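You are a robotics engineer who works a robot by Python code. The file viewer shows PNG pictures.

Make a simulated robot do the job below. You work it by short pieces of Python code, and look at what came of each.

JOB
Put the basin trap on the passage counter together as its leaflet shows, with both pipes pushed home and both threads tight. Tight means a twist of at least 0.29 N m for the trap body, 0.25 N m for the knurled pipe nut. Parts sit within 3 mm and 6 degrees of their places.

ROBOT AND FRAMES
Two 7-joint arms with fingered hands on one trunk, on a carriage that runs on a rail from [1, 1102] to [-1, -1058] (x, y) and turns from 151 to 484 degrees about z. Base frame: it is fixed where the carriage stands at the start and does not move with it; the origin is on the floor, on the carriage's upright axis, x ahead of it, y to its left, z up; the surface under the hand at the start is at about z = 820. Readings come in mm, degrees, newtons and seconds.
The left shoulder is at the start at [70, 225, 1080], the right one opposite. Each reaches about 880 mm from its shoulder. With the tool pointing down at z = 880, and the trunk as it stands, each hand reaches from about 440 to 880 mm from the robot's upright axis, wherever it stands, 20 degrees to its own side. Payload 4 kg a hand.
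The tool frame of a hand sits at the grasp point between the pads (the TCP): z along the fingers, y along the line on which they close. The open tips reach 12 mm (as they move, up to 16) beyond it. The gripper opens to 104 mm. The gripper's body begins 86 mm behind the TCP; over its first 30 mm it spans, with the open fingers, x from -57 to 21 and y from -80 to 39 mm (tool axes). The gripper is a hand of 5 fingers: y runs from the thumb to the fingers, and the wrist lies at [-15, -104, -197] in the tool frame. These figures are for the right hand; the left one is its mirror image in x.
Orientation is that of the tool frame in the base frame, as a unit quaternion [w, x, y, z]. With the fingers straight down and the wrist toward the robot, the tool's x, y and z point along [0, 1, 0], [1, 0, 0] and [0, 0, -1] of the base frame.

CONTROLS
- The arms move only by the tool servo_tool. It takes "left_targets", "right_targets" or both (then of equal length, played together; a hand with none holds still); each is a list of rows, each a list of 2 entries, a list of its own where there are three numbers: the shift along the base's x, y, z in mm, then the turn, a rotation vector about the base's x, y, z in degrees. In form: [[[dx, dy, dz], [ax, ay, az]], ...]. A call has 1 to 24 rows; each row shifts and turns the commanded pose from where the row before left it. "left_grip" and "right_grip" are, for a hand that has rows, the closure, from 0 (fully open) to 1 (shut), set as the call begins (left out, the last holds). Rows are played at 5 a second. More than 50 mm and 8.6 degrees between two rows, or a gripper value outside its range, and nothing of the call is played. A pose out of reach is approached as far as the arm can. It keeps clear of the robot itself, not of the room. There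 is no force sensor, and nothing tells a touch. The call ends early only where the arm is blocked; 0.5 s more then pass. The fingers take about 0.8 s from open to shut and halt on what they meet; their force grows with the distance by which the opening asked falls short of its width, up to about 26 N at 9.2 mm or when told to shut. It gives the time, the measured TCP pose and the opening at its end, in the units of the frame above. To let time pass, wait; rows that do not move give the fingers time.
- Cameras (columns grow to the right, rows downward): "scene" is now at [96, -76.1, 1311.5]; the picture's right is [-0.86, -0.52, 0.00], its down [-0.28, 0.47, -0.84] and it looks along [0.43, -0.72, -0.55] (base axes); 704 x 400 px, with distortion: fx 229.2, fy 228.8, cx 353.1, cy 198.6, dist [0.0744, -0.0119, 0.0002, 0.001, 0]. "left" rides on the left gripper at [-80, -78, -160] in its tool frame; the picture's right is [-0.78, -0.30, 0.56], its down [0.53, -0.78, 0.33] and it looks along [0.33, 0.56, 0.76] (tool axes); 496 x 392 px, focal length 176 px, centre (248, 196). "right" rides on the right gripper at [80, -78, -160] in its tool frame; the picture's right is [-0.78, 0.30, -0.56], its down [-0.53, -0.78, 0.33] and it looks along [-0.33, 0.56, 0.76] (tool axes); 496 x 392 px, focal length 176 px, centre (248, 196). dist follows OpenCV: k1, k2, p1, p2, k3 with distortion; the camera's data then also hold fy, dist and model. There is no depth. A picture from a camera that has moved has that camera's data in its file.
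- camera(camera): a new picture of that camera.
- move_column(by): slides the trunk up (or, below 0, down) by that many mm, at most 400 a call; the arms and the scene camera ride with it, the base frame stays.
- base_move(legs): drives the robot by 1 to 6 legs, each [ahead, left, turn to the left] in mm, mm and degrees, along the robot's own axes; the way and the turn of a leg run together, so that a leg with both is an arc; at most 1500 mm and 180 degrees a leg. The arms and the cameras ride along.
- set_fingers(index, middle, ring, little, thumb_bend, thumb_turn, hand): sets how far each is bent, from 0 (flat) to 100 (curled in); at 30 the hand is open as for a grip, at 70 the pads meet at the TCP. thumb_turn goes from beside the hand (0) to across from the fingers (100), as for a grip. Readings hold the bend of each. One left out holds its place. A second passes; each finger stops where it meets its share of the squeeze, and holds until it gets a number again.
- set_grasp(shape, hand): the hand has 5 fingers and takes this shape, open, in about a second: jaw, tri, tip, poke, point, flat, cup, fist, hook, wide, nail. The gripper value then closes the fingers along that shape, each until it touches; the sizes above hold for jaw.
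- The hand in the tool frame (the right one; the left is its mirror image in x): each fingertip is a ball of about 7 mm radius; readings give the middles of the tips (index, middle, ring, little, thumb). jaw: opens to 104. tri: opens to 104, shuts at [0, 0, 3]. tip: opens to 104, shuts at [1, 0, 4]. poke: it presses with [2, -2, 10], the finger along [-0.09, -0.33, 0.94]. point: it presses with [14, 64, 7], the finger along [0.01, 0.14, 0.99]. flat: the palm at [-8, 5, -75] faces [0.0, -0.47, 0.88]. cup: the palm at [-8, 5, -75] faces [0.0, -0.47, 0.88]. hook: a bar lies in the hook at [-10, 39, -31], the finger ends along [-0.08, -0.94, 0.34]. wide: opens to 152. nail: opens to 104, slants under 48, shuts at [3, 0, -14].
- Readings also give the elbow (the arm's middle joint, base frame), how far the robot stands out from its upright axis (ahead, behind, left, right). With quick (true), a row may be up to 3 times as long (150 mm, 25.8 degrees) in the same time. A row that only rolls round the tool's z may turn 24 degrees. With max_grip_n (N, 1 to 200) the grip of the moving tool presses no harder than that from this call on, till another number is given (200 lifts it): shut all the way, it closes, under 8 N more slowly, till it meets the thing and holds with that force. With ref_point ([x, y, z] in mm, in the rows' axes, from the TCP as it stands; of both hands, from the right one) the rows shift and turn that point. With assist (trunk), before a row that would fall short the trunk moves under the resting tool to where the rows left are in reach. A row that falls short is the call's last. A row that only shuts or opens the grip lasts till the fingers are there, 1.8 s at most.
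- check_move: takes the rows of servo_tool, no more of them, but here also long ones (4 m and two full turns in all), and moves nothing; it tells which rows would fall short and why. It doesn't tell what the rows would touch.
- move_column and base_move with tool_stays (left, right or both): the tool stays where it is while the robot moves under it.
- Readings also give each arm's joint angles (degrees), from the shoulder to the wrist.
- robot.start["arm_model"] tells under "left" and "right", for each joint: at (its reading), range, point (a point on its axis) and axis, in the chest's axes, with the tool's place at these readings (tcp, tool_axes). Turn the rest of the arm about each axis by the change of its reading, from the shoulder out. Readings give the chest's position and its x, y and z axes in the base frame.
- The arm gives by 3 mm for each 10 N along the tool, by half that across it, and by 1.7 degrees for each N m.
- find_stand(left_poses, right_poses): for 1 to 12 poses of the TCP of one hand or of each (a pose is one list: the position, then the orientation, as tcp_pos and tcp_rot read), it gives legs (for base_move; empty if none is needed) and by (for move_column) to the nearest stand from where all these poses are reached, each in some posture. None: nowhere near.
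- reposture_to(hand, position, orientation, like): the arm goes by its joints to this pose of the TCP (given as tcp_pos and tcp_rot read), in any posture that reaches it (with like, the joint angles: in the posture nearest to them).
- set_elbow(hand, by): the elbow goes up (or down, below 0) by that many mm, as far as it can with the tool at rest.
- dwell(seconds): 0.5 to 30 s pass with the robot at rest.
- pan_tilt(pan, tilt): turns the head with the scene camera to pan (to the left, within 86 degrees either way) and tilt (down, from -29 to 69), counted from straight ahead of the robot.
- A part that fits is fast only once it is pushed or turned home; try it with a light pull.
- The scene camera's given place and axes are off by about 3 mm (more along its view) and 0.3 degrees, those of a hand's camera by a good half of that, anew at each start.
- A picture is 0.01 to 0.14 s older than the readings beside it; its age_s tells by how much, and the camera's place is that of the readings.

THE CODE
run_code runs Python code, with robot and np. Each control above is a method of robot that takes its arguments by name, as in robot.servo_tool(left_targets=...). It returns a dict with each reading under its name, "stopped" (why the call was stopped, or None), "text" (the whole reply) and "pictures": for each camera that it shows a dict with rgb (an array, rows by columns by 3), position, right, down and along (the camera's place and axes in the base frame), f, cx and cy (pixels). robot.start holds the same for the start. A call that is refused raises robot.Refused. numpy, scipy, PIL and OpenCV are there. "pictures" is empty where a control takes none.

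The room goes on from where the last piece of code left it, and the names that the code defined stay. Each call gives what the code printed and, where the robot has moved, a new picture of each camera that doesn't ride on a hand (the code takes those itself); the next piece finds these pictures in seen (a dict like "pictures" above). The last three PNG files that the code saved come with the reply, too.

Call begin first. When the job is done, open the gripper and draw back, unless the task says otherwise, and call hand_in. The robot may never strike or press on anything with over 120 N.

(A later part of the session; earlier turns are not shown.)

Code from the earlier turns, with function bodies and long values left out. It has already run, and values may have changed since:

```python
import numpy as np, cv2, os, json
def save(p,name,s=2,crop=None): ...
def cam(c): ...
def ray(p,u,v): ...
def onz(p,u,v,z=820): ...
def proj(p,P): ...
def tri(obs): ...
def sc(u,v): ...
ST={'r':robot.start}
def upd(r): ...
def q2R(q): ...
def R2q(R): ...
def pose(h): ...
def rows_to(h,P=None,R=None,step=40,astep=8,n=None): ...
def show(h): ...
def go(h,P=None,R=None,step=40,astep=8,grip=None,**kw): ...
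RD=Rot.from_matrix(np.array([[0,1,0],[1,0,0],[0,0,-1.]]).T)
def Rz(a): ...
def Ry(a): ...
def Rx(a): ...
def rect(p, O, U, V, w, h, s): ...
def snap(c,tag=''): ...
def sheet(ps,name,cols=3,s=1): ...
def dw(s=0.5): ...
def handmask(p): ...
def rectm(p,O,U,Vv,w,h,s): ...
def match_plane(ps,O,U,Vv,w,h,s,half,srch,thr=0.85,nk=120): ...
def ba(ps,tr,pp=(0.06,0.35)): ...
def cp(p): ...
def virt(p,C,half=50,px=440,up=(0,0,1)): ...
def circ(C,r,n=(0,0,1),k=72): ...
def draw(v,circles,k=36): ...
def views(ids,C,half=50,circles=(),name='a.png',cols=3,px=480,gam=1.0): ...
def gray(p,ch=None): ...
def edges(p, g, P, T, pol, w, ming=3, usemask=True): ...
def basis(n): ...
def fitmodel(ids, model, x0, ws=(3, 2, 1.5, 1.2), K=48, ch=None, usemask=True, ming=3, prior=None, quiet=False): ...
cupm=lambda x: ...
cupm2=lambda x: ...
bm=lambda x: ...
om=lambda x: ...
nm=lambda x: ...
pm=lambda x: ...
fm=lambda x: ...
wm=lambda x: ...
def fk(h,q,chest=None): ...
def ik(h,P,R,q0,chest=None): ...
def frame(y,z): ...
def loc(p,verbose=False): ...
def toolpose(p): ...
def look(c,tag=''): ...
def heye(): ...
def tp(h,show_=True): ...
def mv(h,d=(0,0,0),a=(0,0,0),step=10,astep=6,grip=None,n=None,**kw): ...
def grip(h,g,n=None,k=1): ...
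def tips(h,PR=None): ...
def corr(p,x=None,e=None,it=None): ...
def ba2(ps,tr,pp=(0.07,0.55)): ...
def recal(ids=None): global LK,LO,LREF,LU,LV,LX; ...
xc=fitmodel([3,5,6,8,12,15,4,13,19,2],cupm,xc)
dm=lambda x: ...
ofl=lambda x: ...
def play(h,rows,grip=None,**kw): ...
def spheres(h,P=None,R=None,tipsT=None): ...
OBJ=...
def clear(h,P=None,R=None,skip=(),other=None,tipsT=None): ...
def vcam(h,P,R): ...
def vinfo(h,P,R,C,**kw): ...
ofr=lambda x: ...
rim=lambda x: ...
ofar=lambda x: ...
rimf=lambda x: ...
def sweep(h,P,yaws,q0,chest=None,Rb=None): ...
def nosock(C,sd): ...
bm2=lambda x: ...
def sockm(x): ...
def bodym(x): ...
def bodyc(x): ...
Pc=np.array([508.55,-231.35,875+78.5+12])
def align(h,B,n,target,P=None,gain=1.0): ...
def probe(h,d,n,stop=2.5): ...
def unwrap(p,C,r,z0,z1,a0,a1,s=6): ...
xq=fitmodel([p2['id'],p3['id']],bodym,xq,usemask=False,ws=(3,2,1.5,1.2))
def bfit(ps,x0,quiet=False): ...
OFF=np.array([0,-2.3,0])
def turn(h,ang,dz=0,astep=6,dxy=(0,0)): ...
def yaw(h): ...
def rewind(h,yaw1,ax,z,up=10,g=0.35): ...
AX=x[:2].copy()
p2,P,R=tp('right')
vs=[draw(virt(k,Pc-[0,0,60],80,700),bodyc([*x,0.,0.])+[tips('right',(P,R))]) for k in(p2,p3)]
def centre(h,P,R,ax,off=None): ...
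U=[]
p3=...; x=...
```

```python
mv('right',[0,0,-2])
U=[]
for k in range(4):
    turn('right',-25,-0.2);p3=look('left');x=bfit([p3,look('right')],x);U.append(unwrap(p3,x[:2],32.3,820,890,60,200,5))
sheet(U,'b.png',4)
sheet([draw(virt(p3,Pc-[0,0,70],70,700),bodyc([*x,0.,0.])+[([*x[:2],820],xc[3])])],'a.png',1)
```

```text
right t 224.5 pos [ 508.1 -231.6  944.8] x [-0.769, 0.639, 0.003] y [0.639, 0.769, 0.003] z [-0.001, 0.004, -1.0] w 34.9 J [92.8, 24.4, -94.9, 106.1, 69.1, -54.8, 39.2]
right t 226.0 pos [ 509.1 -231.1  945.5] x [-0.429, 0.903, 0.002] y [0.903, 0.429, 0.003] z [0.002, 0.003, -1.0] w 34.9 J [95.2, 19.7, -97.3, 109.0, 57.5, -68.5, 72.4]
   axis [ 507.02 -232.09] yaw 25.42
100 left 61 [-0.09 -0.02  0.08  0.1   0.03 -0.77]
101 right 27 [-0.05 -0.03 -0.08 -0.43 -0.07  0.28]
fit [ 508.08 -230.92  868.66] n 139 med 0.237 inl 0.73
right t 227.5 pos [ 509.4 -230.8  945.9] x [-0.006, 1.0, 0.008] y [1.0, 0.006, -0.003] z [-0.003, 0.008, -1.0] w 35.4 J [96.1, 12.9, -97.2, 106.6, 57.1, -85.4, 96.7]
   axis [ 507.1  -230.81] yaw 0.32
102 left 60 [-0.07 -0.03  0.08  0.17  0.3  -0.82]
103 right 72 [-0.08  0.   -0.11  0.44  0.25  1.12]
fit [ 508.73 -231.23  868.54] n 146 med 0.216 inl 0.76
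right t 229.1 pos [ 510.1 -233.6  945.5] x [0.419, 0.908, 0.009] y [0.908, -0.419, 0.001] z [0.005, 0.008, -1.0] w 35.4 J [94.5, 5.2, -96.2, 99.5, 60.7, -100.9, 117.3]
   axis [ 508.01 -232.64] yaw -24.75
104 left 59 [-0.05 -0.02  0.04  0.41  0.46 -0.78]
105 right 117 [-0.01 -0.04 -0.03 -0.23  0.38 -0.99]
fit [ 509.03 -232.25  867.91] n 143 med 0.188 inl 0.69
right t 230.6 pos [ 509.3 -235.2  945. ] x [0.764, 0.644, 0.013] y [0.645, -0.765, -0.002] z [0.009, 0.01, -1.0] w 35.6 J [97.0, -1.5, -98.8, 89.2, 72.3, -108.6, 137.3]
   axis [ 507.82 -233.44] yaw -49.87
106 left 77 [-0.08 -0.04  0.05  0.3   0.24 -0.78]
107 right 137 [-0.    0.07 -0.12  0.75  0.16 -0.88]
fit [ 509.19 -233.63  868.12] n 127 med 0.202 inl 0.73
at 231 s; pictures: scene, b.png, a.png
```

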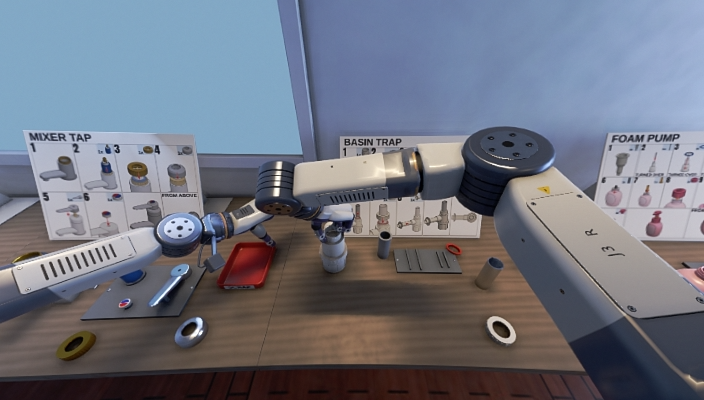

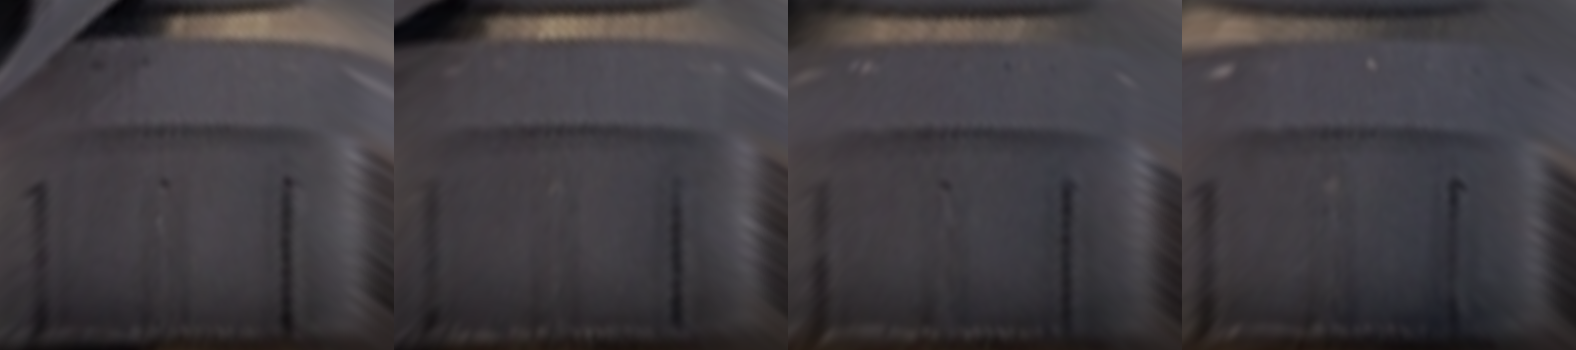

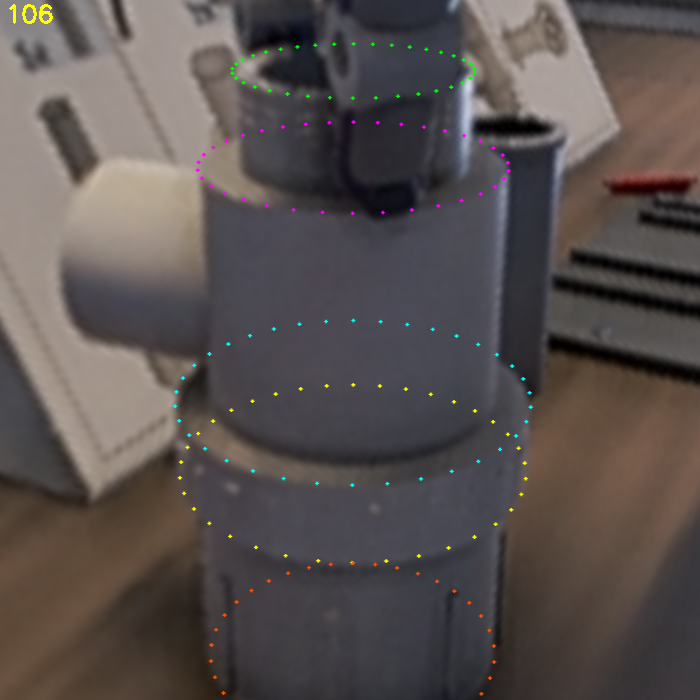

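```python
def restart(yaw1,unload=5,gopen=0.35,dzgrip=78.5):
    global x,AX
    mv('right',[0,0,unload],step=2.5)
    grip('right',gopen,k=4)
    x=bfit([look('left'),look('right'),look('scene')],x);AX=x[:2].copy()
    rewind('right',yaw1,AX,x[2]+dzgrip)
    p2,P,R=tp('right');x=bfit([look('left'),p2,look('scene')],x)
    d=centre('right',(P+pose('right')[0])/2,R,x[:2]);d[2]=x[2]+dzgrip-(P[2]+pose('right')[0][2])/2;print('centre',d)
    mv('right',d)
def stroke(n,step=25):
    global x
    U=[unwrap(look('left'),x[:2],32.3,820,890,60,200,5)]
    for k in range(n):
        turn('right',-step,-step/120);p3=look('left');x=bfit([p3,look('right')],x);U.append(unwrap(p3,x[:2],32.3,820,890,60,200,5))
    sheet(U,'b.png',3)
    sheet([draw(virt(p3,Pc-[0,0,70],70,700),bodyc([*x,0.,0.])+[([*x[:2],820],xc[3])])],'a.png',1)
restart(150)
grip('right',0.48);grip('right',1.0,12);dw(1.0)
mv('right',[0,0,-4.5],step=2.5)
stroke(8)
```

```text
right t 232.0 pos [ 509.3 -234.9  948.1] x [0.763, 0.646, 0.007] y [0.646, -0.763, -0.006] z [0.001, 0.009, -1.0] w 35.5 J [97.2, -1.5, -98.4, 88.9, 72.8, -109.0, 136.7]
right w 70.6 [44.0, 44.0, 95.0, 96.0, 42.0, 99.0] [[8.3, 40.9, 4.0], [-7.6, 41.6, 4.2], [-24.5, -7.4, -55.4], [-35.4, -8.1, -61.5], [0.0, -41.7, 3.1]]
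108 left 76 [ 0.06 -0.1   0.02  0.19 -0.5  -0.2 ]
109 right 129 [-0.03  0.04 -0.04  0.73  0.8   0.72]
110 scene 73 [ 0.02  0.04 -0.01 -0.5   0.32  0.06]
fit [ 505.64 -235.88  867.35] n 165 med 0.268 inl 0.68
right t 235.2 pos [ 509.8 -234.5  957.4] x [0.765, 0.645, 0.006] y [0.645, -0.765, -0.004] z [0.002, 0.007, -1.0] w 70.6 J [98.7, -1.6, -98.9, 88.9, 74.3, -108.5, 136.8]
right t 238.3 pos [ 505.7 -236.2  957.3] x [-0.769, 0.639, -0.004] y [0.639, 0.769, 0.001] z [0.004, -0.001, -1.0] w 70.6 J [101.0, 24.4, -102.1, 107.5, 73.2, -49.7, 41.7]
right t 241.5 pos [ 501.5 -237.   956.2] x [-0.502, -0.865, -0.0] y [-0.865, 0.502, 0.0] z [0.0, 0.0, -1.0] w 70.6 J [86.2, 6.6, -82.8, 64.1, 120.6, -95.3, -89.6]
right t 242.4 pos [ 505.5 -232.8  946.2] x [-0.504, -0.864, 0.002] y [-0.864, 0.504, -0.003] z [0.002, -0.003, -1.0] w 70.6 J [85.4, 6.0, -83.1, 63.0, 119.8, -94.8, -90.3]
111 right 8 [ 0.08  0.06 -0.02  0.36 -0.31  1.03]
 cam-tool [ 504.32 -231.77  946.47] read [ 505.5 -232.8  946.2] drot [0.08 0.01 0.01]
112 left 59 [ 0.06 -0.08  0.03  0.18 -0.61 -0.21]
113 scene 93 [ 0.01 -0.02 -0.05  0.02  0.39 -0.64]
fit [ 505.72 -236.47  867.59] n 229 med 0.205 inl 0.72
centre [-1.17 -3.03 -0.25]
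right t 242.9 pos [ 503.3 -236.7  946.1] x [-0.504, -0.864, 0.0] y [-0.864, 0.504, -0.004] z [0.004, -0.002, -1.0] w 70.6 J [85.3, 6.6, -83.0, 63.9, 119.7, -94.8, -90.1]
right w 56.0 [49.0, 49.0, 95.0, 96.0, 47.0, 100.0] [[9.1, 33.5, 4.1], [-8.0, 34.2, 3.1], [-24.5, -7.4, -55.4], [-35.4, -8.1, -61.5], [0.9, -34.4, 2.7]]
right w 35.5 [58.0, 57.0, 99.0, 100.0, 55.0, 100.0] [[9.4, 23.4, 4.0], [-9.5, 23.7, 3.7], [-25.2, -6.9, -61.1], [-36.2, -7.5, -66.5], [0.0, -27.6, 2.7]]
right t 247.7 pos [ 503.4 -236.9  945.3] x [-0.504, -0.864, -0.001] y [-0.864, 0.504, -0.003] z [0.003, -0.001, -1.0] w 35.5 J [85.1, 6.6, -82.9, 63.8, 119.6, -94.7, -90.3]
114 left 59 [ 0.04 -0.05  0.04 -0.1  -0.78 -0.23]
right t 249.1 pos [ 503.3 -235.6  944.9] x [-0.817, -0.576, -0.0] y [-0.576, 0.817, 0.0] z [0.0, 0.0, -1.0] w 35.1 J [83.6, 14.6, -81.6, 75.8, 116.0, -79.3, -66.7]
   axis [ 504.62 -237.48] yaw 125.17
115 left 47 [-0.06 -0.05  0.   -0.52  1.58 -0.78]
fit [ 505.13 -237.8   866.08] n 111 med 0.2 inl 0.74
right t 250.4 pos [ 504.2 -233.6  945.1] x [-0.985, -0.173, -0.004] y [-0.173, 0.985, 0.004] z [0.004, 0.004, -1.0] w 35.2 J [84.0, 21.8, -83.4, 88.6, 106.3, -63.7, -38.3]
   axis [ 504.6  -235.87] yaw 99.98
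117 left 43 [-0.02 -0.03 -0.01 -0.62  1.92 -0.78]
118 right 11 [ 0.04  0.02 -0.07  0.62 -0.25  0.42]
fit [ 504.89 -235.22  867.66] n 134 med 0.214 inl 0.69
right t 251.9 pos [ 506.8 -234.6  944.9] x [-0.967, 0.254, 0.001] y [0.254, 0.967, 0.006] z [0.001, 0.006, -1.0] w 35.2 J [87.1, 25.7, -88.1, 99.2, 88.8, -53.7, -2.2]
   axis [ 506.22 -236.82] yaw 75.3
119 left 45 [-0.01 -0.03 -0.01 -0.71  1.99 -1.06]
120 right 11 [ 0.14  0.01 -0.07  0.41 -1.09  0.62]
fit [ 506.42 -235.41  867.3 ] n 135 med 0.204 inl 0.7
right t 253.3 pos [ 506.9 -235.   944.9] x [-0.767, 0.641, -0.002] y [0.641, 0.767, 0.005] z [0.005, 0.002, -1.0] w 35.4 J [89.1, 25.2, -90.7, 107.1, 66.9, -58.2, 38.0]
   axis [ 505.43 -236.77] yaw 50.12
121 left 46 [-0.02 -0.01 -0.01 -0.77  1.93 -0.89]
122 right 24 [ 0.04 -0.08 -0.02 -0.43 -0.8   0.6 ]
fit [ 505.27 -235.57  867.51] n 146 med 0.235 inl 0.73
right t 254.6 pos [ 507.6 -236.3  943.7] x [-0.424, 0.906, 0.002] y [0.906, 0.424, 0.006] z [0.005, 0.004, -1.0] w 35.4 J [88.8, 21.0, -90.6, 110.2, 53.9, -73.9, 69.3]
   axis [ 505.52 -237.27] yaw 25.07
123 left 50 [-0.03 -0.02 -0.   -0.74  1.88 -0.97]
124 right 30 [-0.04 -0.02 -0.03 -0.05  0.06  0.17]
fit [ 506.31 -236.31  867.39] n 148 med 0.215 inl 0.71
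right t 256.0 pos [ 507.7 -238.   944.8] x [0.0, 1.0, -0.003] y [1.0, 0.0, 0.003] z [0.003, -0.003, -1.0] w 35.4 J [88.2, 13.6, -90.0, 107.4, 51.2, -92.4, 92.9]
   axis [ 505.4 -238. ] yaw 0.0
125 left 66 [-0.01 -0.   -0.   -0.82  1.98 -0.93]
126 right 76 [-0.04  0.08  0.01  1.06  0.36  0.33]
fit [ 506.24 -236.09  867.42] n 150 med 0.219 inl 0.77
right t 257.4 pos [ 507.7 -237.2  943.9] x [0.42, 0.908, 0.001] y [0.908, -0.42, 0.003] z [0.003, -0.001, -1.0] w 35.5 J [86.4, 6.0, -88.1, 100.2, 52.8, -108.8, 112.6]
   axis [ 505.61 -236.23] yaw -24.81
127 left 59 [-0.01 -0.04  0.   -0.57  1.95 -0.9 ]
128 right 113 [-0.01 -0.13 -0.06  0.51 -0.08 -0.36]
fit [ 506.36 -236.74  866.89] n 140 med 0.219 inl 0.68
right t 258.8 pos [ 507.2 -239.5  943.2] x [0.769, 0.64, 0.001] y [0.64, -0.769, 0.004] z [0.003, -0.003, -1.0] w 35.3 J [99.6, -1.8, -101.4, 89.6, 75.5, -107.0, 138.4]
   axis [ 505.73 -237.73] yaw -50.23
129 left 53 [-0.01 -0.01  0.01 -0.76  2.03 -0.7 ]
130 right 143 [-0.13 -0.02 -0.05  0.32  0.42  0.26]
fit [ 505.85 -236.96  866.99] n 131 med 0.192 inl 0.72
at 259 s; pictures: scene, b.png, a.png
```

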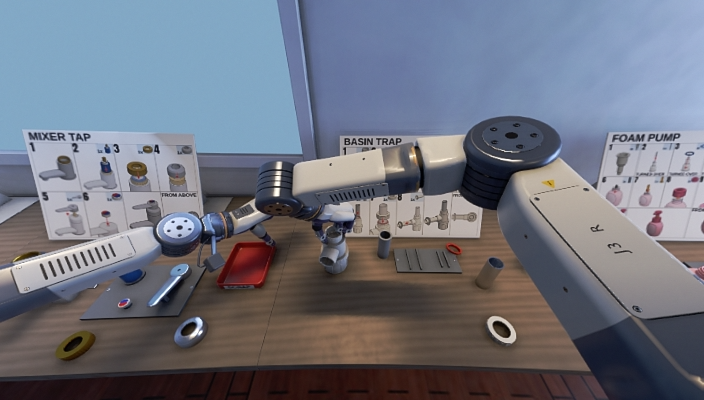

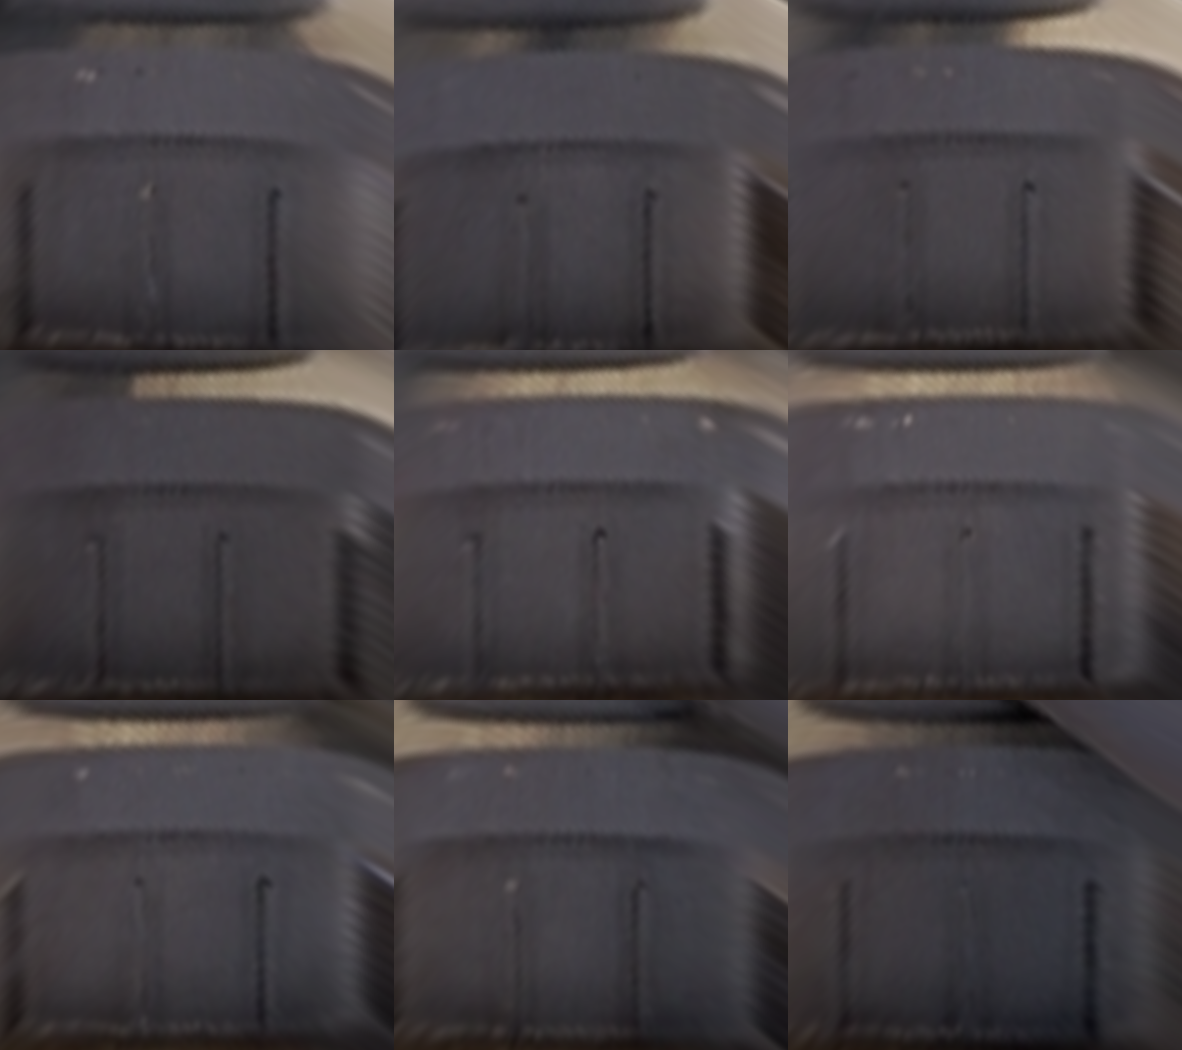

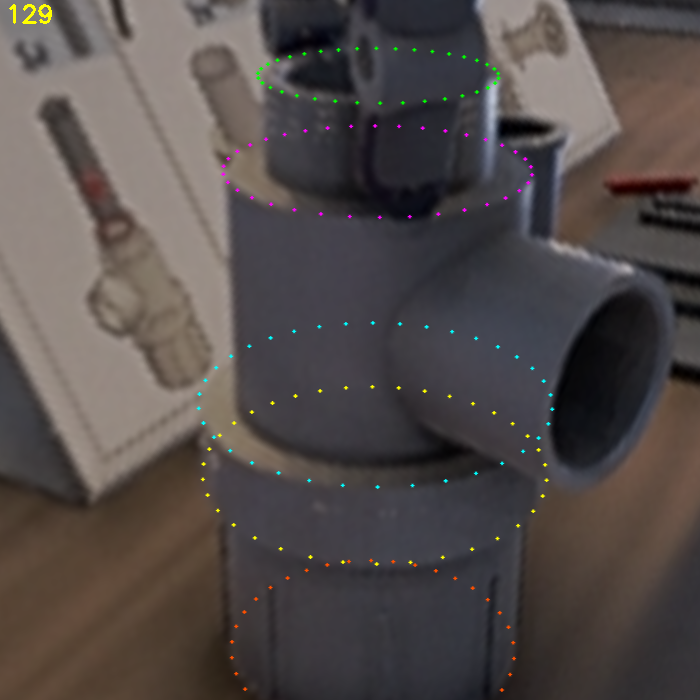

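```python
im=rect(cp(4),[620,60,840],[0,-1,0],[-1,0,0],360,300,2);im2=rect(cp(43),[620,60,840],[0,-1,0],[-1,0,0],360,300,2)
sheet([im,im2],'a.png',2)
def Rside(az,th):
    # left hand: palm toward azimuth az from the thing, fingers pitched th below level, index up
    return Rz(az-90)*frame([1,0,0],[0,-np.cos(np.radians(th)),-np.sin(np.radians(th))])
TT=np.array([[-9,40,4],[9,40,4],[25,-7,-55],[36,-8,-62],[0,-41,3]],float)
for az in(90,105):
  for th in(30,35,40):
    RLh=Rside(az,th);PLh=np.array([*x[:2],846])
    S=spheres('left',PLh,RLh,TT)
    cl=[clear('right',[*x[:2],945],Rz(a)*RD,other=S,skip=('cup',)).get('hand',999) for a in range(-60,151,30)]
    q,e=ik('left',PLh,RLh,np.array(ST['r']['left_joint angles']))
    print(az,th,cl,'low',(S[:,2]-S[:,3]).min().round(0),q.round(0),round(e,1),fk('left',q)[2][3].round(0),fk('left',q)[2][5].round(0))
print(np.round(spheres('left',np.array([*x[:2],846]),Rside(90,35),TT)))
```

```text
90 30 [36, 42, 49, 47, 47, 45, 34, 27] low 822.0 [  67.   54. -103.  113.  161.   16.  -20.] 0.0 [ 267.  202. 1062.] [401. -59. 932.]
90 35 [30, 31, 39, 40, 40, 37, 26, 22] low 825.0 [  81.   51. -118.  115.  161.   21.  -14.] 0.0 [ 295.  191. 1105.] [401. -67. 947.]
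90 40 [21, 19, 32, 33, 34, 28, 21, 18] low 827.0 [  94.   45. -132.  116.  161.   26.   -8.] 0.0 [ 322.  168. 1153.] [401. -76. 961.]
105 30 [43, 35, 50, 49, 46, 47, 38, 34] low 822.0 [  66.   51. -105.  120.  161.   40.  -16.] 0.0 [ 274.  193. 1052.] [359. -92. 932.]
105 35 [36, 28, 38, 42, 39, 37, 32, 27] low 825.0 [  91.   42. -133.  122.  161.   47.    2.] 0.0 [ 333.  154. 1141.] [ 361. -100.  947.]
105 40 [28, 17, 25, 35, 32, 28, 26, 19] low 827.0 [ 100.   34. -144.  122.  161.   50.   10.] 7.3 [ 355.  121. 1184.] [ 363. -101.  953.]
[[ 539. -172.  901.   15.]
 [ 539. -153.  880.   15.]
 [ 536. -135.  861.   14.]
 [ 564. -205.  878.   12.]
 [ 564. -191.  860.   12.]
 [ 562. -166.  840.   11.]
 [ 566. -224.  862.   10.]
 [ 566. -205.  835.   10.]
 [ 508. -147.  905.   20.]
 [ 508. -127.  878.   20.]
 [ 466. -118.  911.   34.]
 [ 436.  -93.  928.   40.]
 [ 402.  -67.  947.   55.]
 [ 461. -176.  889.   20.]
 [ 446. -208.  866.   12.]
 [ 421. -146. 1012.   32.]
 [ 411. -111.  989.   16.]
 [ 516. -178.  857.   16.]
 [ 516. -164.  846.   14.]
 [ 546. -245.  851.    8.]
 [ 546. -235.  836.    8.]
 [ 499. -178.  857.    8.]
 [ 498. -166.  852.    8.]
 [ 465. -239.  844.    8.]]
at 259 s; pictures: a.png
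```

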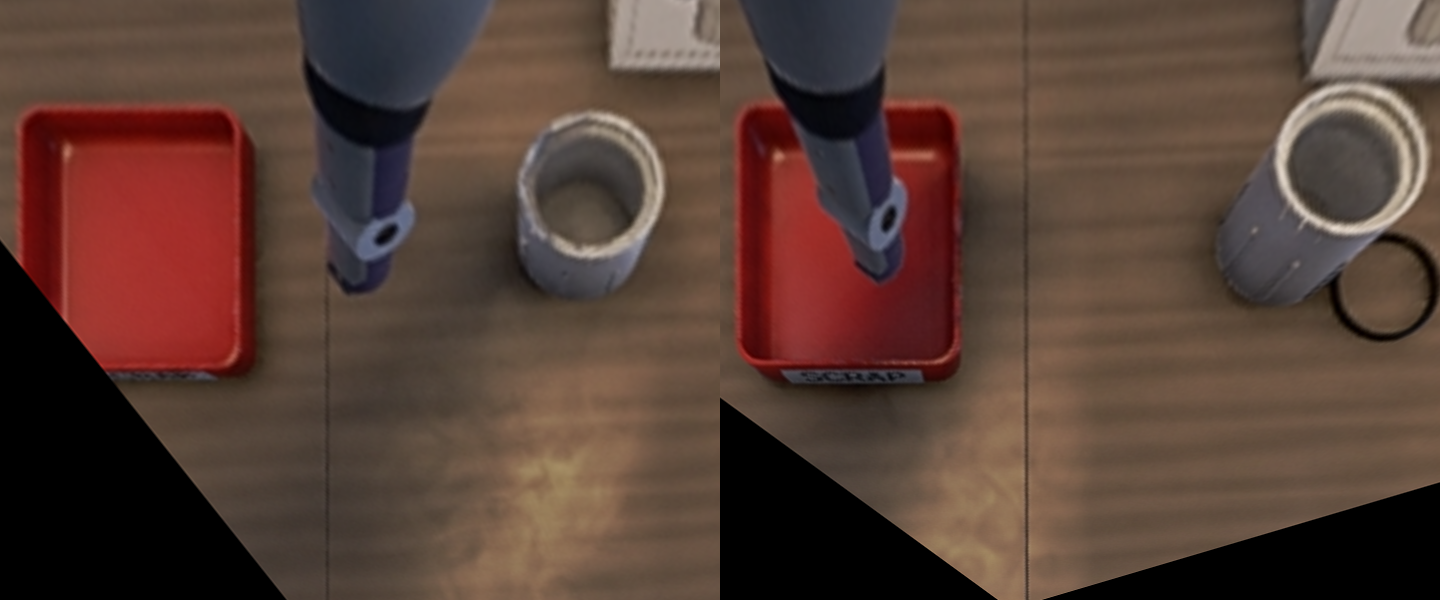

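```python
OBJ.pop('tray1');OBJ.pop('tray2');OBJ.update({f'tray{i}':(xx_,yy_,32,843) for i,(xx_,yy_) in enumerate([(460,-35),(500,-35),(545,-35),(460,20),(545,20),(500,20)])})
OBJ.pop('body');OBJ.pop('sock')
cz=ST['r']['chest position'][2];print(ST['r']['chest position'])
for cy in(-287,-340,-390):
  for az in(65,75,90):
    RLh=Rside(az,35);PLh=np.array([*x[:2],846])
    q,e=ik('left',PLh,RLh,np.array([90,60,-105,115,120,-20,-30.]),[0,cy,cz])
    print(cy,az,q.round(0),round(e,1),fk('left',q,[0,cy,cz])[2][3].round(0),clear('left',PLh,RLh,skip=('cup',),tipsT=TT))
```

```text
[-0.9, -285.6, 1149.5]
-287 65 [  72.   50. -101.   99.  144.  -18.  -11.] 0.0 [ 292.  185. 1074.] {'table': 5, 'leaflet': 18, 'hand': 35, 'tray1': 46}
-287 75 [  78.   51. -111.  106.  144.   -2.   -5.] 0.0 [ 292.  191. 1095.] {'table': 5, 'leaflet': 26, 'hand': 32, 'tray0': 47}
-287 90 [  82.   51. -119.  115.  160.   21.  -13.] 0.0 [ 295.  190. 1107.] {'table': 5, 'hand': 30, 'leaflet': 40, 'tray1': 50}
-340 65 [ 70.  56. -98.  97. 149. -25. -18.] 0.0 [ 263.  156. 1075.] {'table': 5, 'leaflet': 18, 'hand': 35, 'tray1': 46}
-340 75 [  71.   59. -102.  105.  144.  -11.  -10.] 0.0 [ 251.  166. 1084.] {'table': 5, 'leaflet': 26, 'hand': 32, 'tray0': 47}
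-340 90 [  81.   59. -118.  114.  153.   13.  -10.] 0.0 [ 256.  168. 1110.] {'table': 5, 'hand': 30, 'leaflet': 40, 'tray1': 50}
-390 65 [ 69.  61. -97.  95. 153. -32. -25.] 0.0 [ 240.  122. 1081.] {'table': 5, 'leaflet': 18, 'hand': 35, 'tray1': 46}
-390 75 [ 68.  64. -97. 102. 150. -19. -19.] 0.0 [ 221.  133. 1084.] {'table': 5, 'leaflet': 26, 'hand': 32, 'tray0': 47}
-390 90 [  75.   67. -110.  112.  145.    4.   -6.] 0.0 [ 214.  140. 1105.] {'table': 5, 'hand': 30, 'leaflet': 40, 'tray1': 50}
at 259 s; pictures: none, as the robot has not moved
```

```python
def sock_geom(B,ang,h=39.,L=56.):
    d=np.array([np.cos(np.radians(ang)),np.sin(np.radians(ang)),0]);return np.array([B[0],B[1],B[2]+h])+d*L,d
def sockm2(y):
    C,d=sock_geom(x,y[0],y[1],y[2]);return [(C,y[3],d,1,None)]
ys=fitmodel([p3['id'] if False else 129,98,96],lambda y:sockm2(y)[:1],[170,39,56,16.5],usemask=False,ws=(2,1.5)) if False else None
ys=fitmodel([129],lambda y:sockm2([y[0],39,56,16.5]),[172],usemask=False,ws=(4,3,2,1.5))
restart(150,unload=4.5)
grip('right',0.48);grip('right',1.0,12);dw(1.0)
mv('right',[0,0,-4.5],step=2.5)
stroke(8,20)
```

```text
fit [164.38] n 23 med 0.512 inl 0.43
right t 259.7 pos [ 507.3 -239.3  945.2] x [0.767, 0.641, -0.003] y [0.641, -0.767, 0.001] z [-0.001, -0.003, -1.0] w 35.2 J [99.6, -1.6, -101.1, 89.6, 75.6, -107.2, 138.0]
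right w 68.9 [44.0, 44.0, 95.0, 96.0, 44.0, 99.0] [[8.9, 41.2, 4.1], [-8.6, 41.2, 3.9], [-25.0, -6.7, -55.1], [-36.7, -7.3, -61.6], [-0.3, -42.2, 2.3]]
131 left 84 [ 0.05  0.01  0.02 -0.2   1.89 -1.51]
132 right 101 [ 0.05  0.04 -0.03  1.22  0.39 -0.86]
133 scene 71 [ 0.    0.03 -0.01 -0.46  0.09  0.12]
fit [ 507.44 -236.41  866.47] n 213 med 0.212 inl 0.67
right t 262.5 pos [ 507.8 -239.6  956.2] x [0.767, 0.641, -0.001] y [0.641, -0.767, 0.002] z [0.001, -0.002, -1.0] w 68.9 J [102.1, -1.8, -102.1, 89.6, 78.1, -106.1, 137.9]
right t 265.6 pos [ 509.5 -236.3  956.8] x [-0.765, 0.645, 0.002] y [0.645, 0.765, -0.001] z [-0.002, 0.001, -1.0] w 68.9 J [101.7, 24.2, -103.4, 106.9, 73.8, -48.5, 41.9]
right t 268.8 pos [ 502.8 -235.5  955.3] x [-0.496, -0.868, -0.002] y [-0.868, 0.496, -0.001] z [0.002, 0.001, -1.0] w 68.9 J [86.4, 6.5, -83.5, 63.7, 121.0, -95.1, -90.4]
right t 269.9 pos [ 505.3 -233.8  945.6] x [-0.504, -0.864, -0.0] y [-0.864, 0.504, 0.0] z [0.0, 0.0, -1.0] w 68.9 J [88.3, 6.4, -87.8, 62.9, 124.6, -92.8, -92.2]
134 right 8 [ 0.1   0.09 -0.04  0.76 -0.43  1.28]
 cam-tool [ 505.03 -233.37  946.11] read [ 505.3 -233.8  945.6] drot [ 0.1  -0.04  0.2 ]
135 left 63 [ 0.03 -0.01  0.04 -0.32  1.64 -1.52]
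136 scene 89 [-0.02  0.01 -0.03 -0.26 -0.1  -0.21]
fit [ 507.51 -237.1   866.63] n 225 med 0.232 inl 0.72
centre [ 0.35 -2.37 -0.72]
right t 270.5 pos [ 507.4 -236.1  945.1] x [-0.504, -0.864, -0.003] y [-0.864, 0.504, 0.001] z [0.001, 0.003, -1.0] w 68.9 J [88.2, 6.6, -87.7, 62.8, 124.4, -92.9, -92.4]
right w 54.6 [49.0, 49.0, 95.0, 96.0, 49.0, 100.0] [[8.3, 34.3, 3.7], [-9.2, 33.9, 4.1], [-25.0, -6.7, -55.1], [-36.7, -7.3, -61.6], [0.1, -34.7, 2.6]]
right w 34.7 [57.0, 57.0, 99.0, 100.0, 55.0, 100.0] [[9.8, 24.1, 4.5], [-8.1, 23.8, 3.6], [-24.9, -6.6, -61.1], [-36.7, -8.2, -66.4], [0.0, -27.5, 2.9]]
right t 274.9 pos [ 506.6 -237.8  944. ] x [-0.502, -0.865, -0.002] y [-0.865, 0.502, -0.001] z [0.002, 0.001, -1.0] w 34.8 J [88.0, 6.6, -87.7, 62.8, 124.3, -92.9, -92.5]
137 left 59 [ 0.    0.01  0.03 -0.3   1.45 -1.47]
right t 276.1 pos [ 505.9 -235.9  943.7] x [-0.766, -0.643, 0.002] y [-0.643, 0.766, 0.005] z [-0.005, 0.002, -1.0] w 34.7 J [87.1, 13.3, -86.7, 72.5, 122.1, -80.0, -73.6]
   axis [ 507.38 -237.66] yaw 129.99
138 left 55 [ 0.01  0.01  0.03 -0.21  1.45 -1.39]
139 right 7 [-0.01  0.05 -0.07  0.78  0.29  0.  ]
fit [ 506.17 -236.1   866.68] n 114 med 0.229 inl 0.66
right t 277.3 pos [ 507.2 -236.2  943.3] x [-0.939, -0.344, 0.001] y [-0.344, 0.939, 0.004] z [-0.003, 0.004, -1.0] w 34.8 J [88.4, 19.4, -89.4, 82.8, 117.6, -65.5, -53.2]
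   axis [ 507.99 -238.36] yaw 110.15
140 left 54 [-0.    0.09 -0.05  0.18  0.02 -0.07]
141 right 10 [ 0.07  0.01  0.02 -0.03 -0.35  0.52]
fit [ 506.76 -236.09  866.43] n 122 med 0.203 inl 0.78
right t 278.4 pos [ 507.7 -236.5  943.2] x [-1.0, -0.0, 0.002] y [0.0, 1.0, 0.004] z [-0.002, 0.004, -1.0] w 35.4 J [91.4, 23.8, -93.5, 92.6, 107.3, -52.9, -27.2]
   axis [ 507.7 -238.8] yaw 90.0
142 left 50 [-0.01  0.08 -0.05  0.13 -0.07  0.04]
143 right 10 [ 0.08  0.07 -0.12  1.24 -0.77  0.37]
fit [ 506.68 -236.05  866.31] n 138 med 0.204 inl 0.7
right t 279.7 pos [ 508.2 -235.7  943.4] x [-0.94, 0.341, 0.001] y [0.341, 0.94, 0.004] z [0.001, 0.004, -1.0] w 36.3 J [98.7, 25.0, -102.6, 100.7, 92.6, -42.8, 6.2]
   axis [ 507.42 -237.86] yaw 70.08
144 left 52 [ 0.    0.06 -0.04  0.48  0.03 -0.02]
145 right 13 [ 0.07 -0.02  0.02 -0.25 -0.43  0.29]
fit [ 508.12 -236.27  866.1 ] n 137 med 0.255 inl 0.74
right t 280.9 pos [ 508.8 -236.1  943.4] x [-0.763, 0.646, 0.003] y [0.646, 0.763, 0.009] z [0.003, 0.009, -1.0] w 36.3 J [102.9, 23.6, -106.7, 106.7, 72.8, -45.3, 43.7]
   axis [ 507.31 -237.86] yaw 49.76
146 left 61 [-0.01  0.07 -0.05  0.2   0.23 -0.23]
147 right 25 [ 0.07 -0.03  0.04 -1.24 -1.13 -0.91]
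fit [ 508.8  -236.09  866.25] n 153 med 0.228 inl 0.75
right t 282.1 pos [ 509.3 -236.4  944.8] x [-0.5, 0.866, 0.002] y [0.866, 0.5, 0.008] z [0.006, 0.006, -1.0] w 35.0 J [102.9, 20.3, -105.8, 109.6, 61.5, -58.3, 71.4]
   axis [ 507.31 -237.55] yaw 30.0
148 left 67 [-0.01  0.09 -0.03  0.03  0.16 -0.24]
149 right 26 [-0.01 -0.04 -0.08 -0.17 -0.24  0.79]
fit [ 508.64 -237.02  866.24] n 143 med 0.23 inl 0.7
right t 283.3 pos [ 510.3 -237.4  943.5] x [-0.176, 0.984, 0.006] y [0.984, 0.176, 0.0] z [-0.0, 0.006, -1.0] w 35.4 J [103.1, 15.0, -105.3, 108.8, 59.9, -72.3, 92.2]
   axis [ 508.04 -237.8 ] yaw 10.14
150 left 68 [-0.02  0.07 -0.04  0.35  0.15 -0.19]
151 right 47 [ 0.02  0.   -0.02 -0.16 -0.4  -0.33]
fit [ 509.1  -236.31  866.1 ] n 152 med 0.202 inl 0.76
right t 284.5 pos [ 510.4 -237.3  944.1] x [0.173, 0.985, 0.006] y [0.985, -0.173, 0.005] z [0.006, 0.005, -1.0] w 35.4 J [102.5, 9.0, -104.7, 105.0, 62.6, -85.3, 109.8]
   axis [ 508.13 -236.9 ] yaw -9.98
152 left 58 [-0.01  0.08 -0.05  0.14  0.18 -0.19]
153 right 91 [-0.05  0.03 -0.04 -0.23 -0.35  0.86]
fit [ 509.17 -236.58  866.04] n 164 med 0.19 inl 0.79
at 285 s; pictures: scene, b.png, a.png
```

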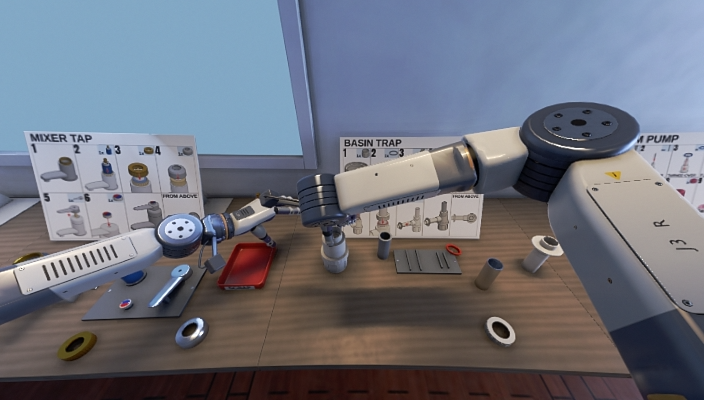

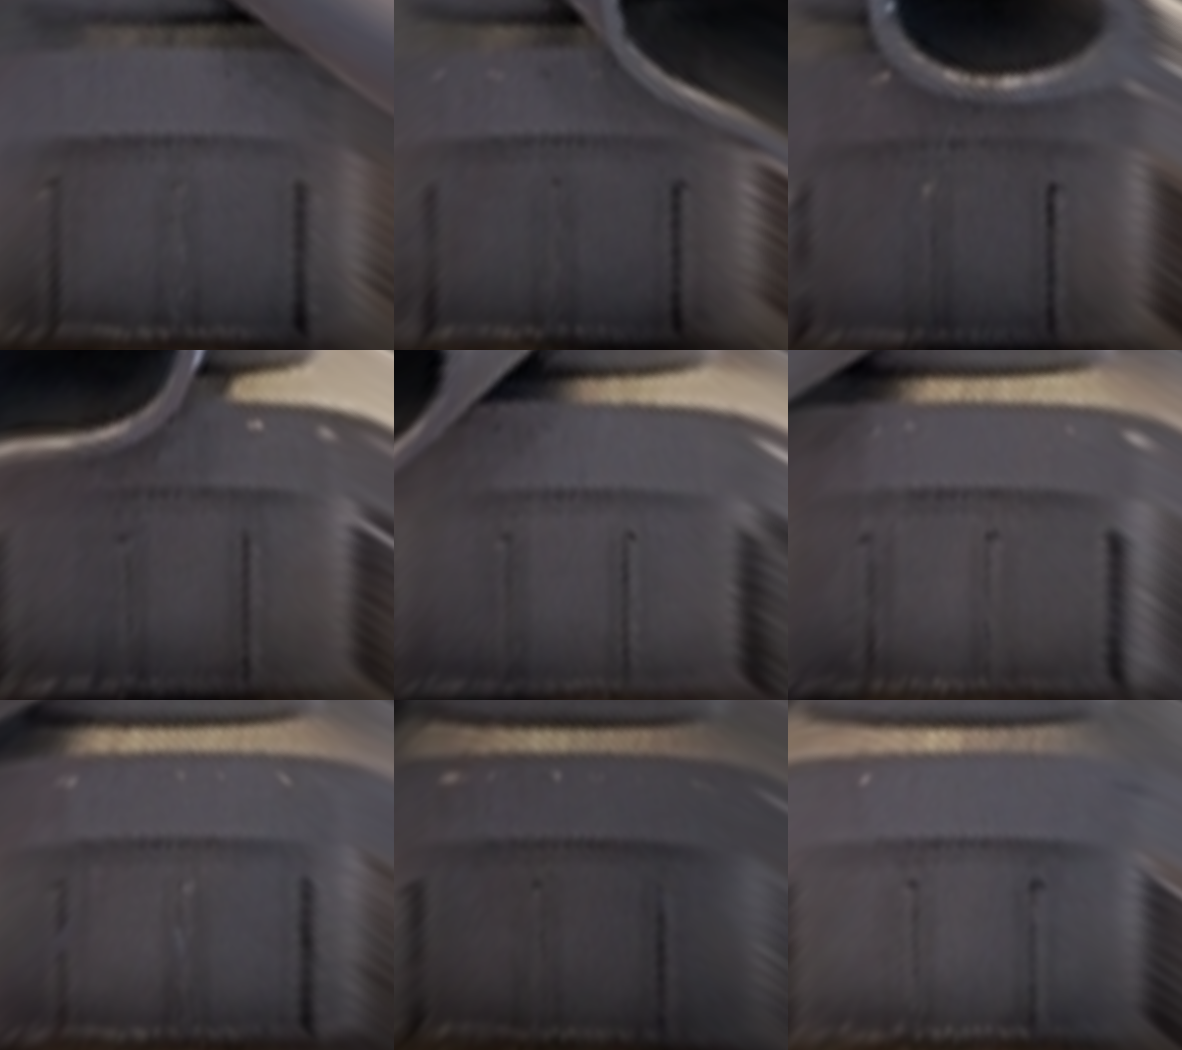

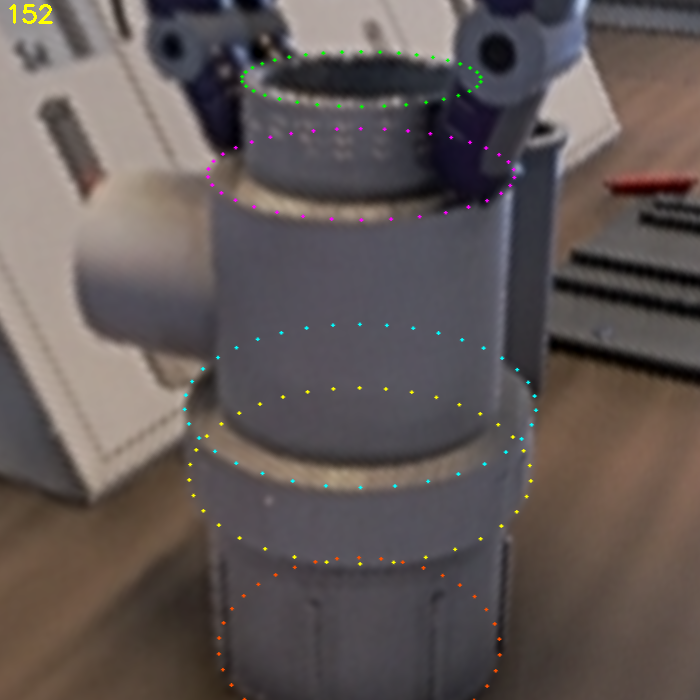

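```python
turn('right',-30,-0.2)
x=bfit([look('left'),look('right'),look('scene')],x);AX=x[:2].copy()
r=upd(robot.set_grasp(shape='tri',hand='left'))
RLh=Rside(80,35);zl=RLh.as_matrix()[:,2]
PLh=np.array([*AX,847.])-RLh.apply([0,-1.5,2])*[1,1,0]
pre=PLh-zl*70
for a in(70,40,20,0): print(a,clear('left',PLh-zl*a,RLh))
print(robot.check_move(left_targets=rows_to('left',pre,RLh,n=4)+[[(zl*35).tolist(),[0,0,0]]]*2)['text'])
go('left',pre,RLh,step=20,astep=5,grip=0.12)
dw();p3,P,R=tp('left');print(ST['r']['left_fingertips'],ST['r']['left_elbow'])
p4=look('scene');p2=look('right')
sheet([virt(k,[*AX,870],110,500) for k in(p3,p4,p2)],'a.png',3)
```

```text
right t 286.0 pos [ 510.4 -239.7  944.5] x [0.643, 0.765, 0.005] y [0.765, -0.643, 0.003] z [0.005, 0.003, -1.0] w 35.4 J [101.3, 0.7, -103.5, 94.0, 72.6, -100.7, 131.6]
   axis [ 508.64 -238.22] yaw -40.05
154 left 71 [ 0.01  0.08 -0.06  0.21  0.33 -0.11]
155 right 128 [ 0.08 -0.02  0.06  0.61  0.41 -0.3 ]
156 scene 81 [-0.02  0.05  0.01 -0.68 -0.35  0.06]
fit [ 509.65 -238.2   865.64] n 225 med 0.213 inl 0.68
70 {'hand': 24, 'cup': 35, 'table': 46, 'tray2': 48}
40 {'cup': 20, 'table': 28, 'hand': 31, 'leaflet': 41}
20 {'cup': 15, 'table': 17, 'leaflet': 29, 'hand': 40}
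0 {'table': 6, 'cup': 7, 'leaflet': 22, 'hand': 33}
every row is in reach
left fingertips at the last pose, as now bent (base frame): [[570.0, -254.0, 852.0], [572.0, -245.0, 837.0], [517.0, -177.0, 858.0], [517.0, -165.0, 851.0], [455.0, -228.0, 846.0]]
left t 290.9 pos [ 522.6 -178.9  886.2] x [0.096, 0.566, -0.819] y [0.984, -0.179, -0.008] z [-0.151, -0.805, -0.574] w 91.4 J [88.1, 59.4, -115.2, 108.8, 142.5, -5.9, 2.1]
157 left 108 [ 0.02 -0.12  0.   -0.12 -0.43 -0.76]
 cam-tool [ 523.16 -179.03  887.12] read [ 522.5 -178.8  886.3] drot [ 0.02  0.08 -0.07]
[[-9.8, 53.2, 3.7], [9.0, 53.2, 3.7], [25.1, -6.2, -55.6], [35.6, -8.5, -61.7], [-0.5, -53.6, 2.9]] [259.6, 221.1, 1127.0]
158 scene 82 [-0.02  0.01 -0.01 -0.22 -0.25 -0.02]
159 right 125 [-0.08 -0.01  0.    0.1  -0.39 -0.91]
at 291 s; pictures: scene, a.png
```

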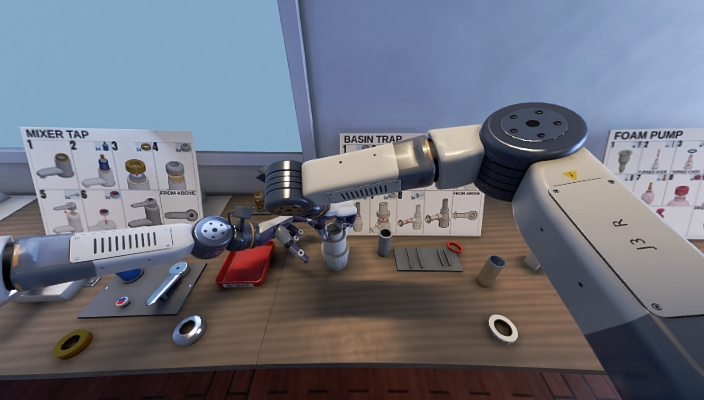

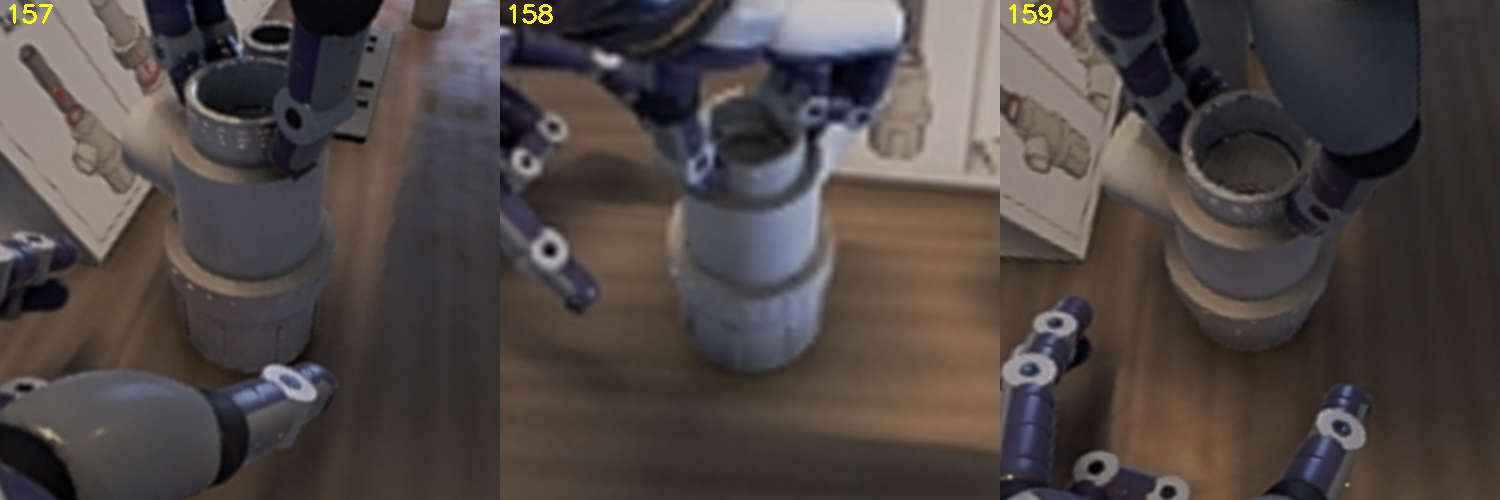

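```python
grip('left',0.19,k=2)
Pm=(P+pose('left')[0])/2
mv('left',PLh-zl*25-Pm,step=10)
dw();p3,P,R=tp('left');Pm=(P+pose('left')[0])/2
v0=virt(p3,[*AX,860],85,500)
mv('left',PLh-Pm,step=6)
dw();p3,P,R=tp('left');print(ST['r']['left_fingertips'],tips('left',(P,R)));print(R.inv().apply(np.array([*AX,P[2]])-P))
p4=look('scene');p2=look('right')
sheet([v0]+[virt(k,[*AX,860],85,500) for k in(p3,p4,p2)],'a.png',2)
```

```text
left w 85.2 [38.0, 37.0, 95.0, 96.0, 37.0, 98.0] [[-8.2, 49.2, 3.9], [8.7, 50.0, 4.6], [25.1, -6.2, -55.6], [35.6, -8.5, -61.7], [-0.4, -49.9, 2.7]]
left t 294.3 pos [ 514.3 -216.9  860.8] x [0.1, 0.566, -0.818] y [0.984, -0.18, -0.004] z [-0.149, -0.804, -0.575] w 85.1 J [86.4, 53.4, -118.2, 109.1, 141.5, 1.8, 3.3]
160 left 45 [-0.08  0.1   0.   -0.5   0.52 -1.2 ]
 cam-tool [ 515.3  -216.66  860.81] read [ 514.4 -216.9  860.8] drot [-0.01  0.06 -0.1 ]
left t 296.2 pos [ 512.1 -237.5  847.1] x [0.1, 0.566, -0.818] y [0.984, -0.18, -0.004] z [-0.149, -0.804, -0.575] w 85.1 J [85.3, 49.8, -119.4, 108.6, 141.5, 5.6, 3.7]
161 left 25 [ 0.06  0.   -0.01  0.01 -0.91  0.17]
 cam-tool [ 512.03 -236.54  847.24] read [ 512.  -237.3  847.2] drot [ 0.02  0.06 -0.08]
[[-8.2, 49.2, 3.9], [8.7, 50.0, 4.6], [25.1, -6.2, -55.6], [35.6, -8.5, -61.7], [-0.4, -49.9, 2.7]] [[ 559.01 -253.23  851.48]
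 [ 561.38 -244.36  837.25]
 [ 516.83 -176.5   858.71]
 [ 516.54 -165.23  853.64]
 [ 462.51 -229.91  846.25]]
[-1.18 -2.05  1.69]
162 scene 84 [-0.03  0.02 -0.01 -0.34 -0.37  0.04]
163 right 128 [-0.09 -0.02  0.    0.14 -0.4  -0.98]
at 297 s; pictures: scene, a.png
```

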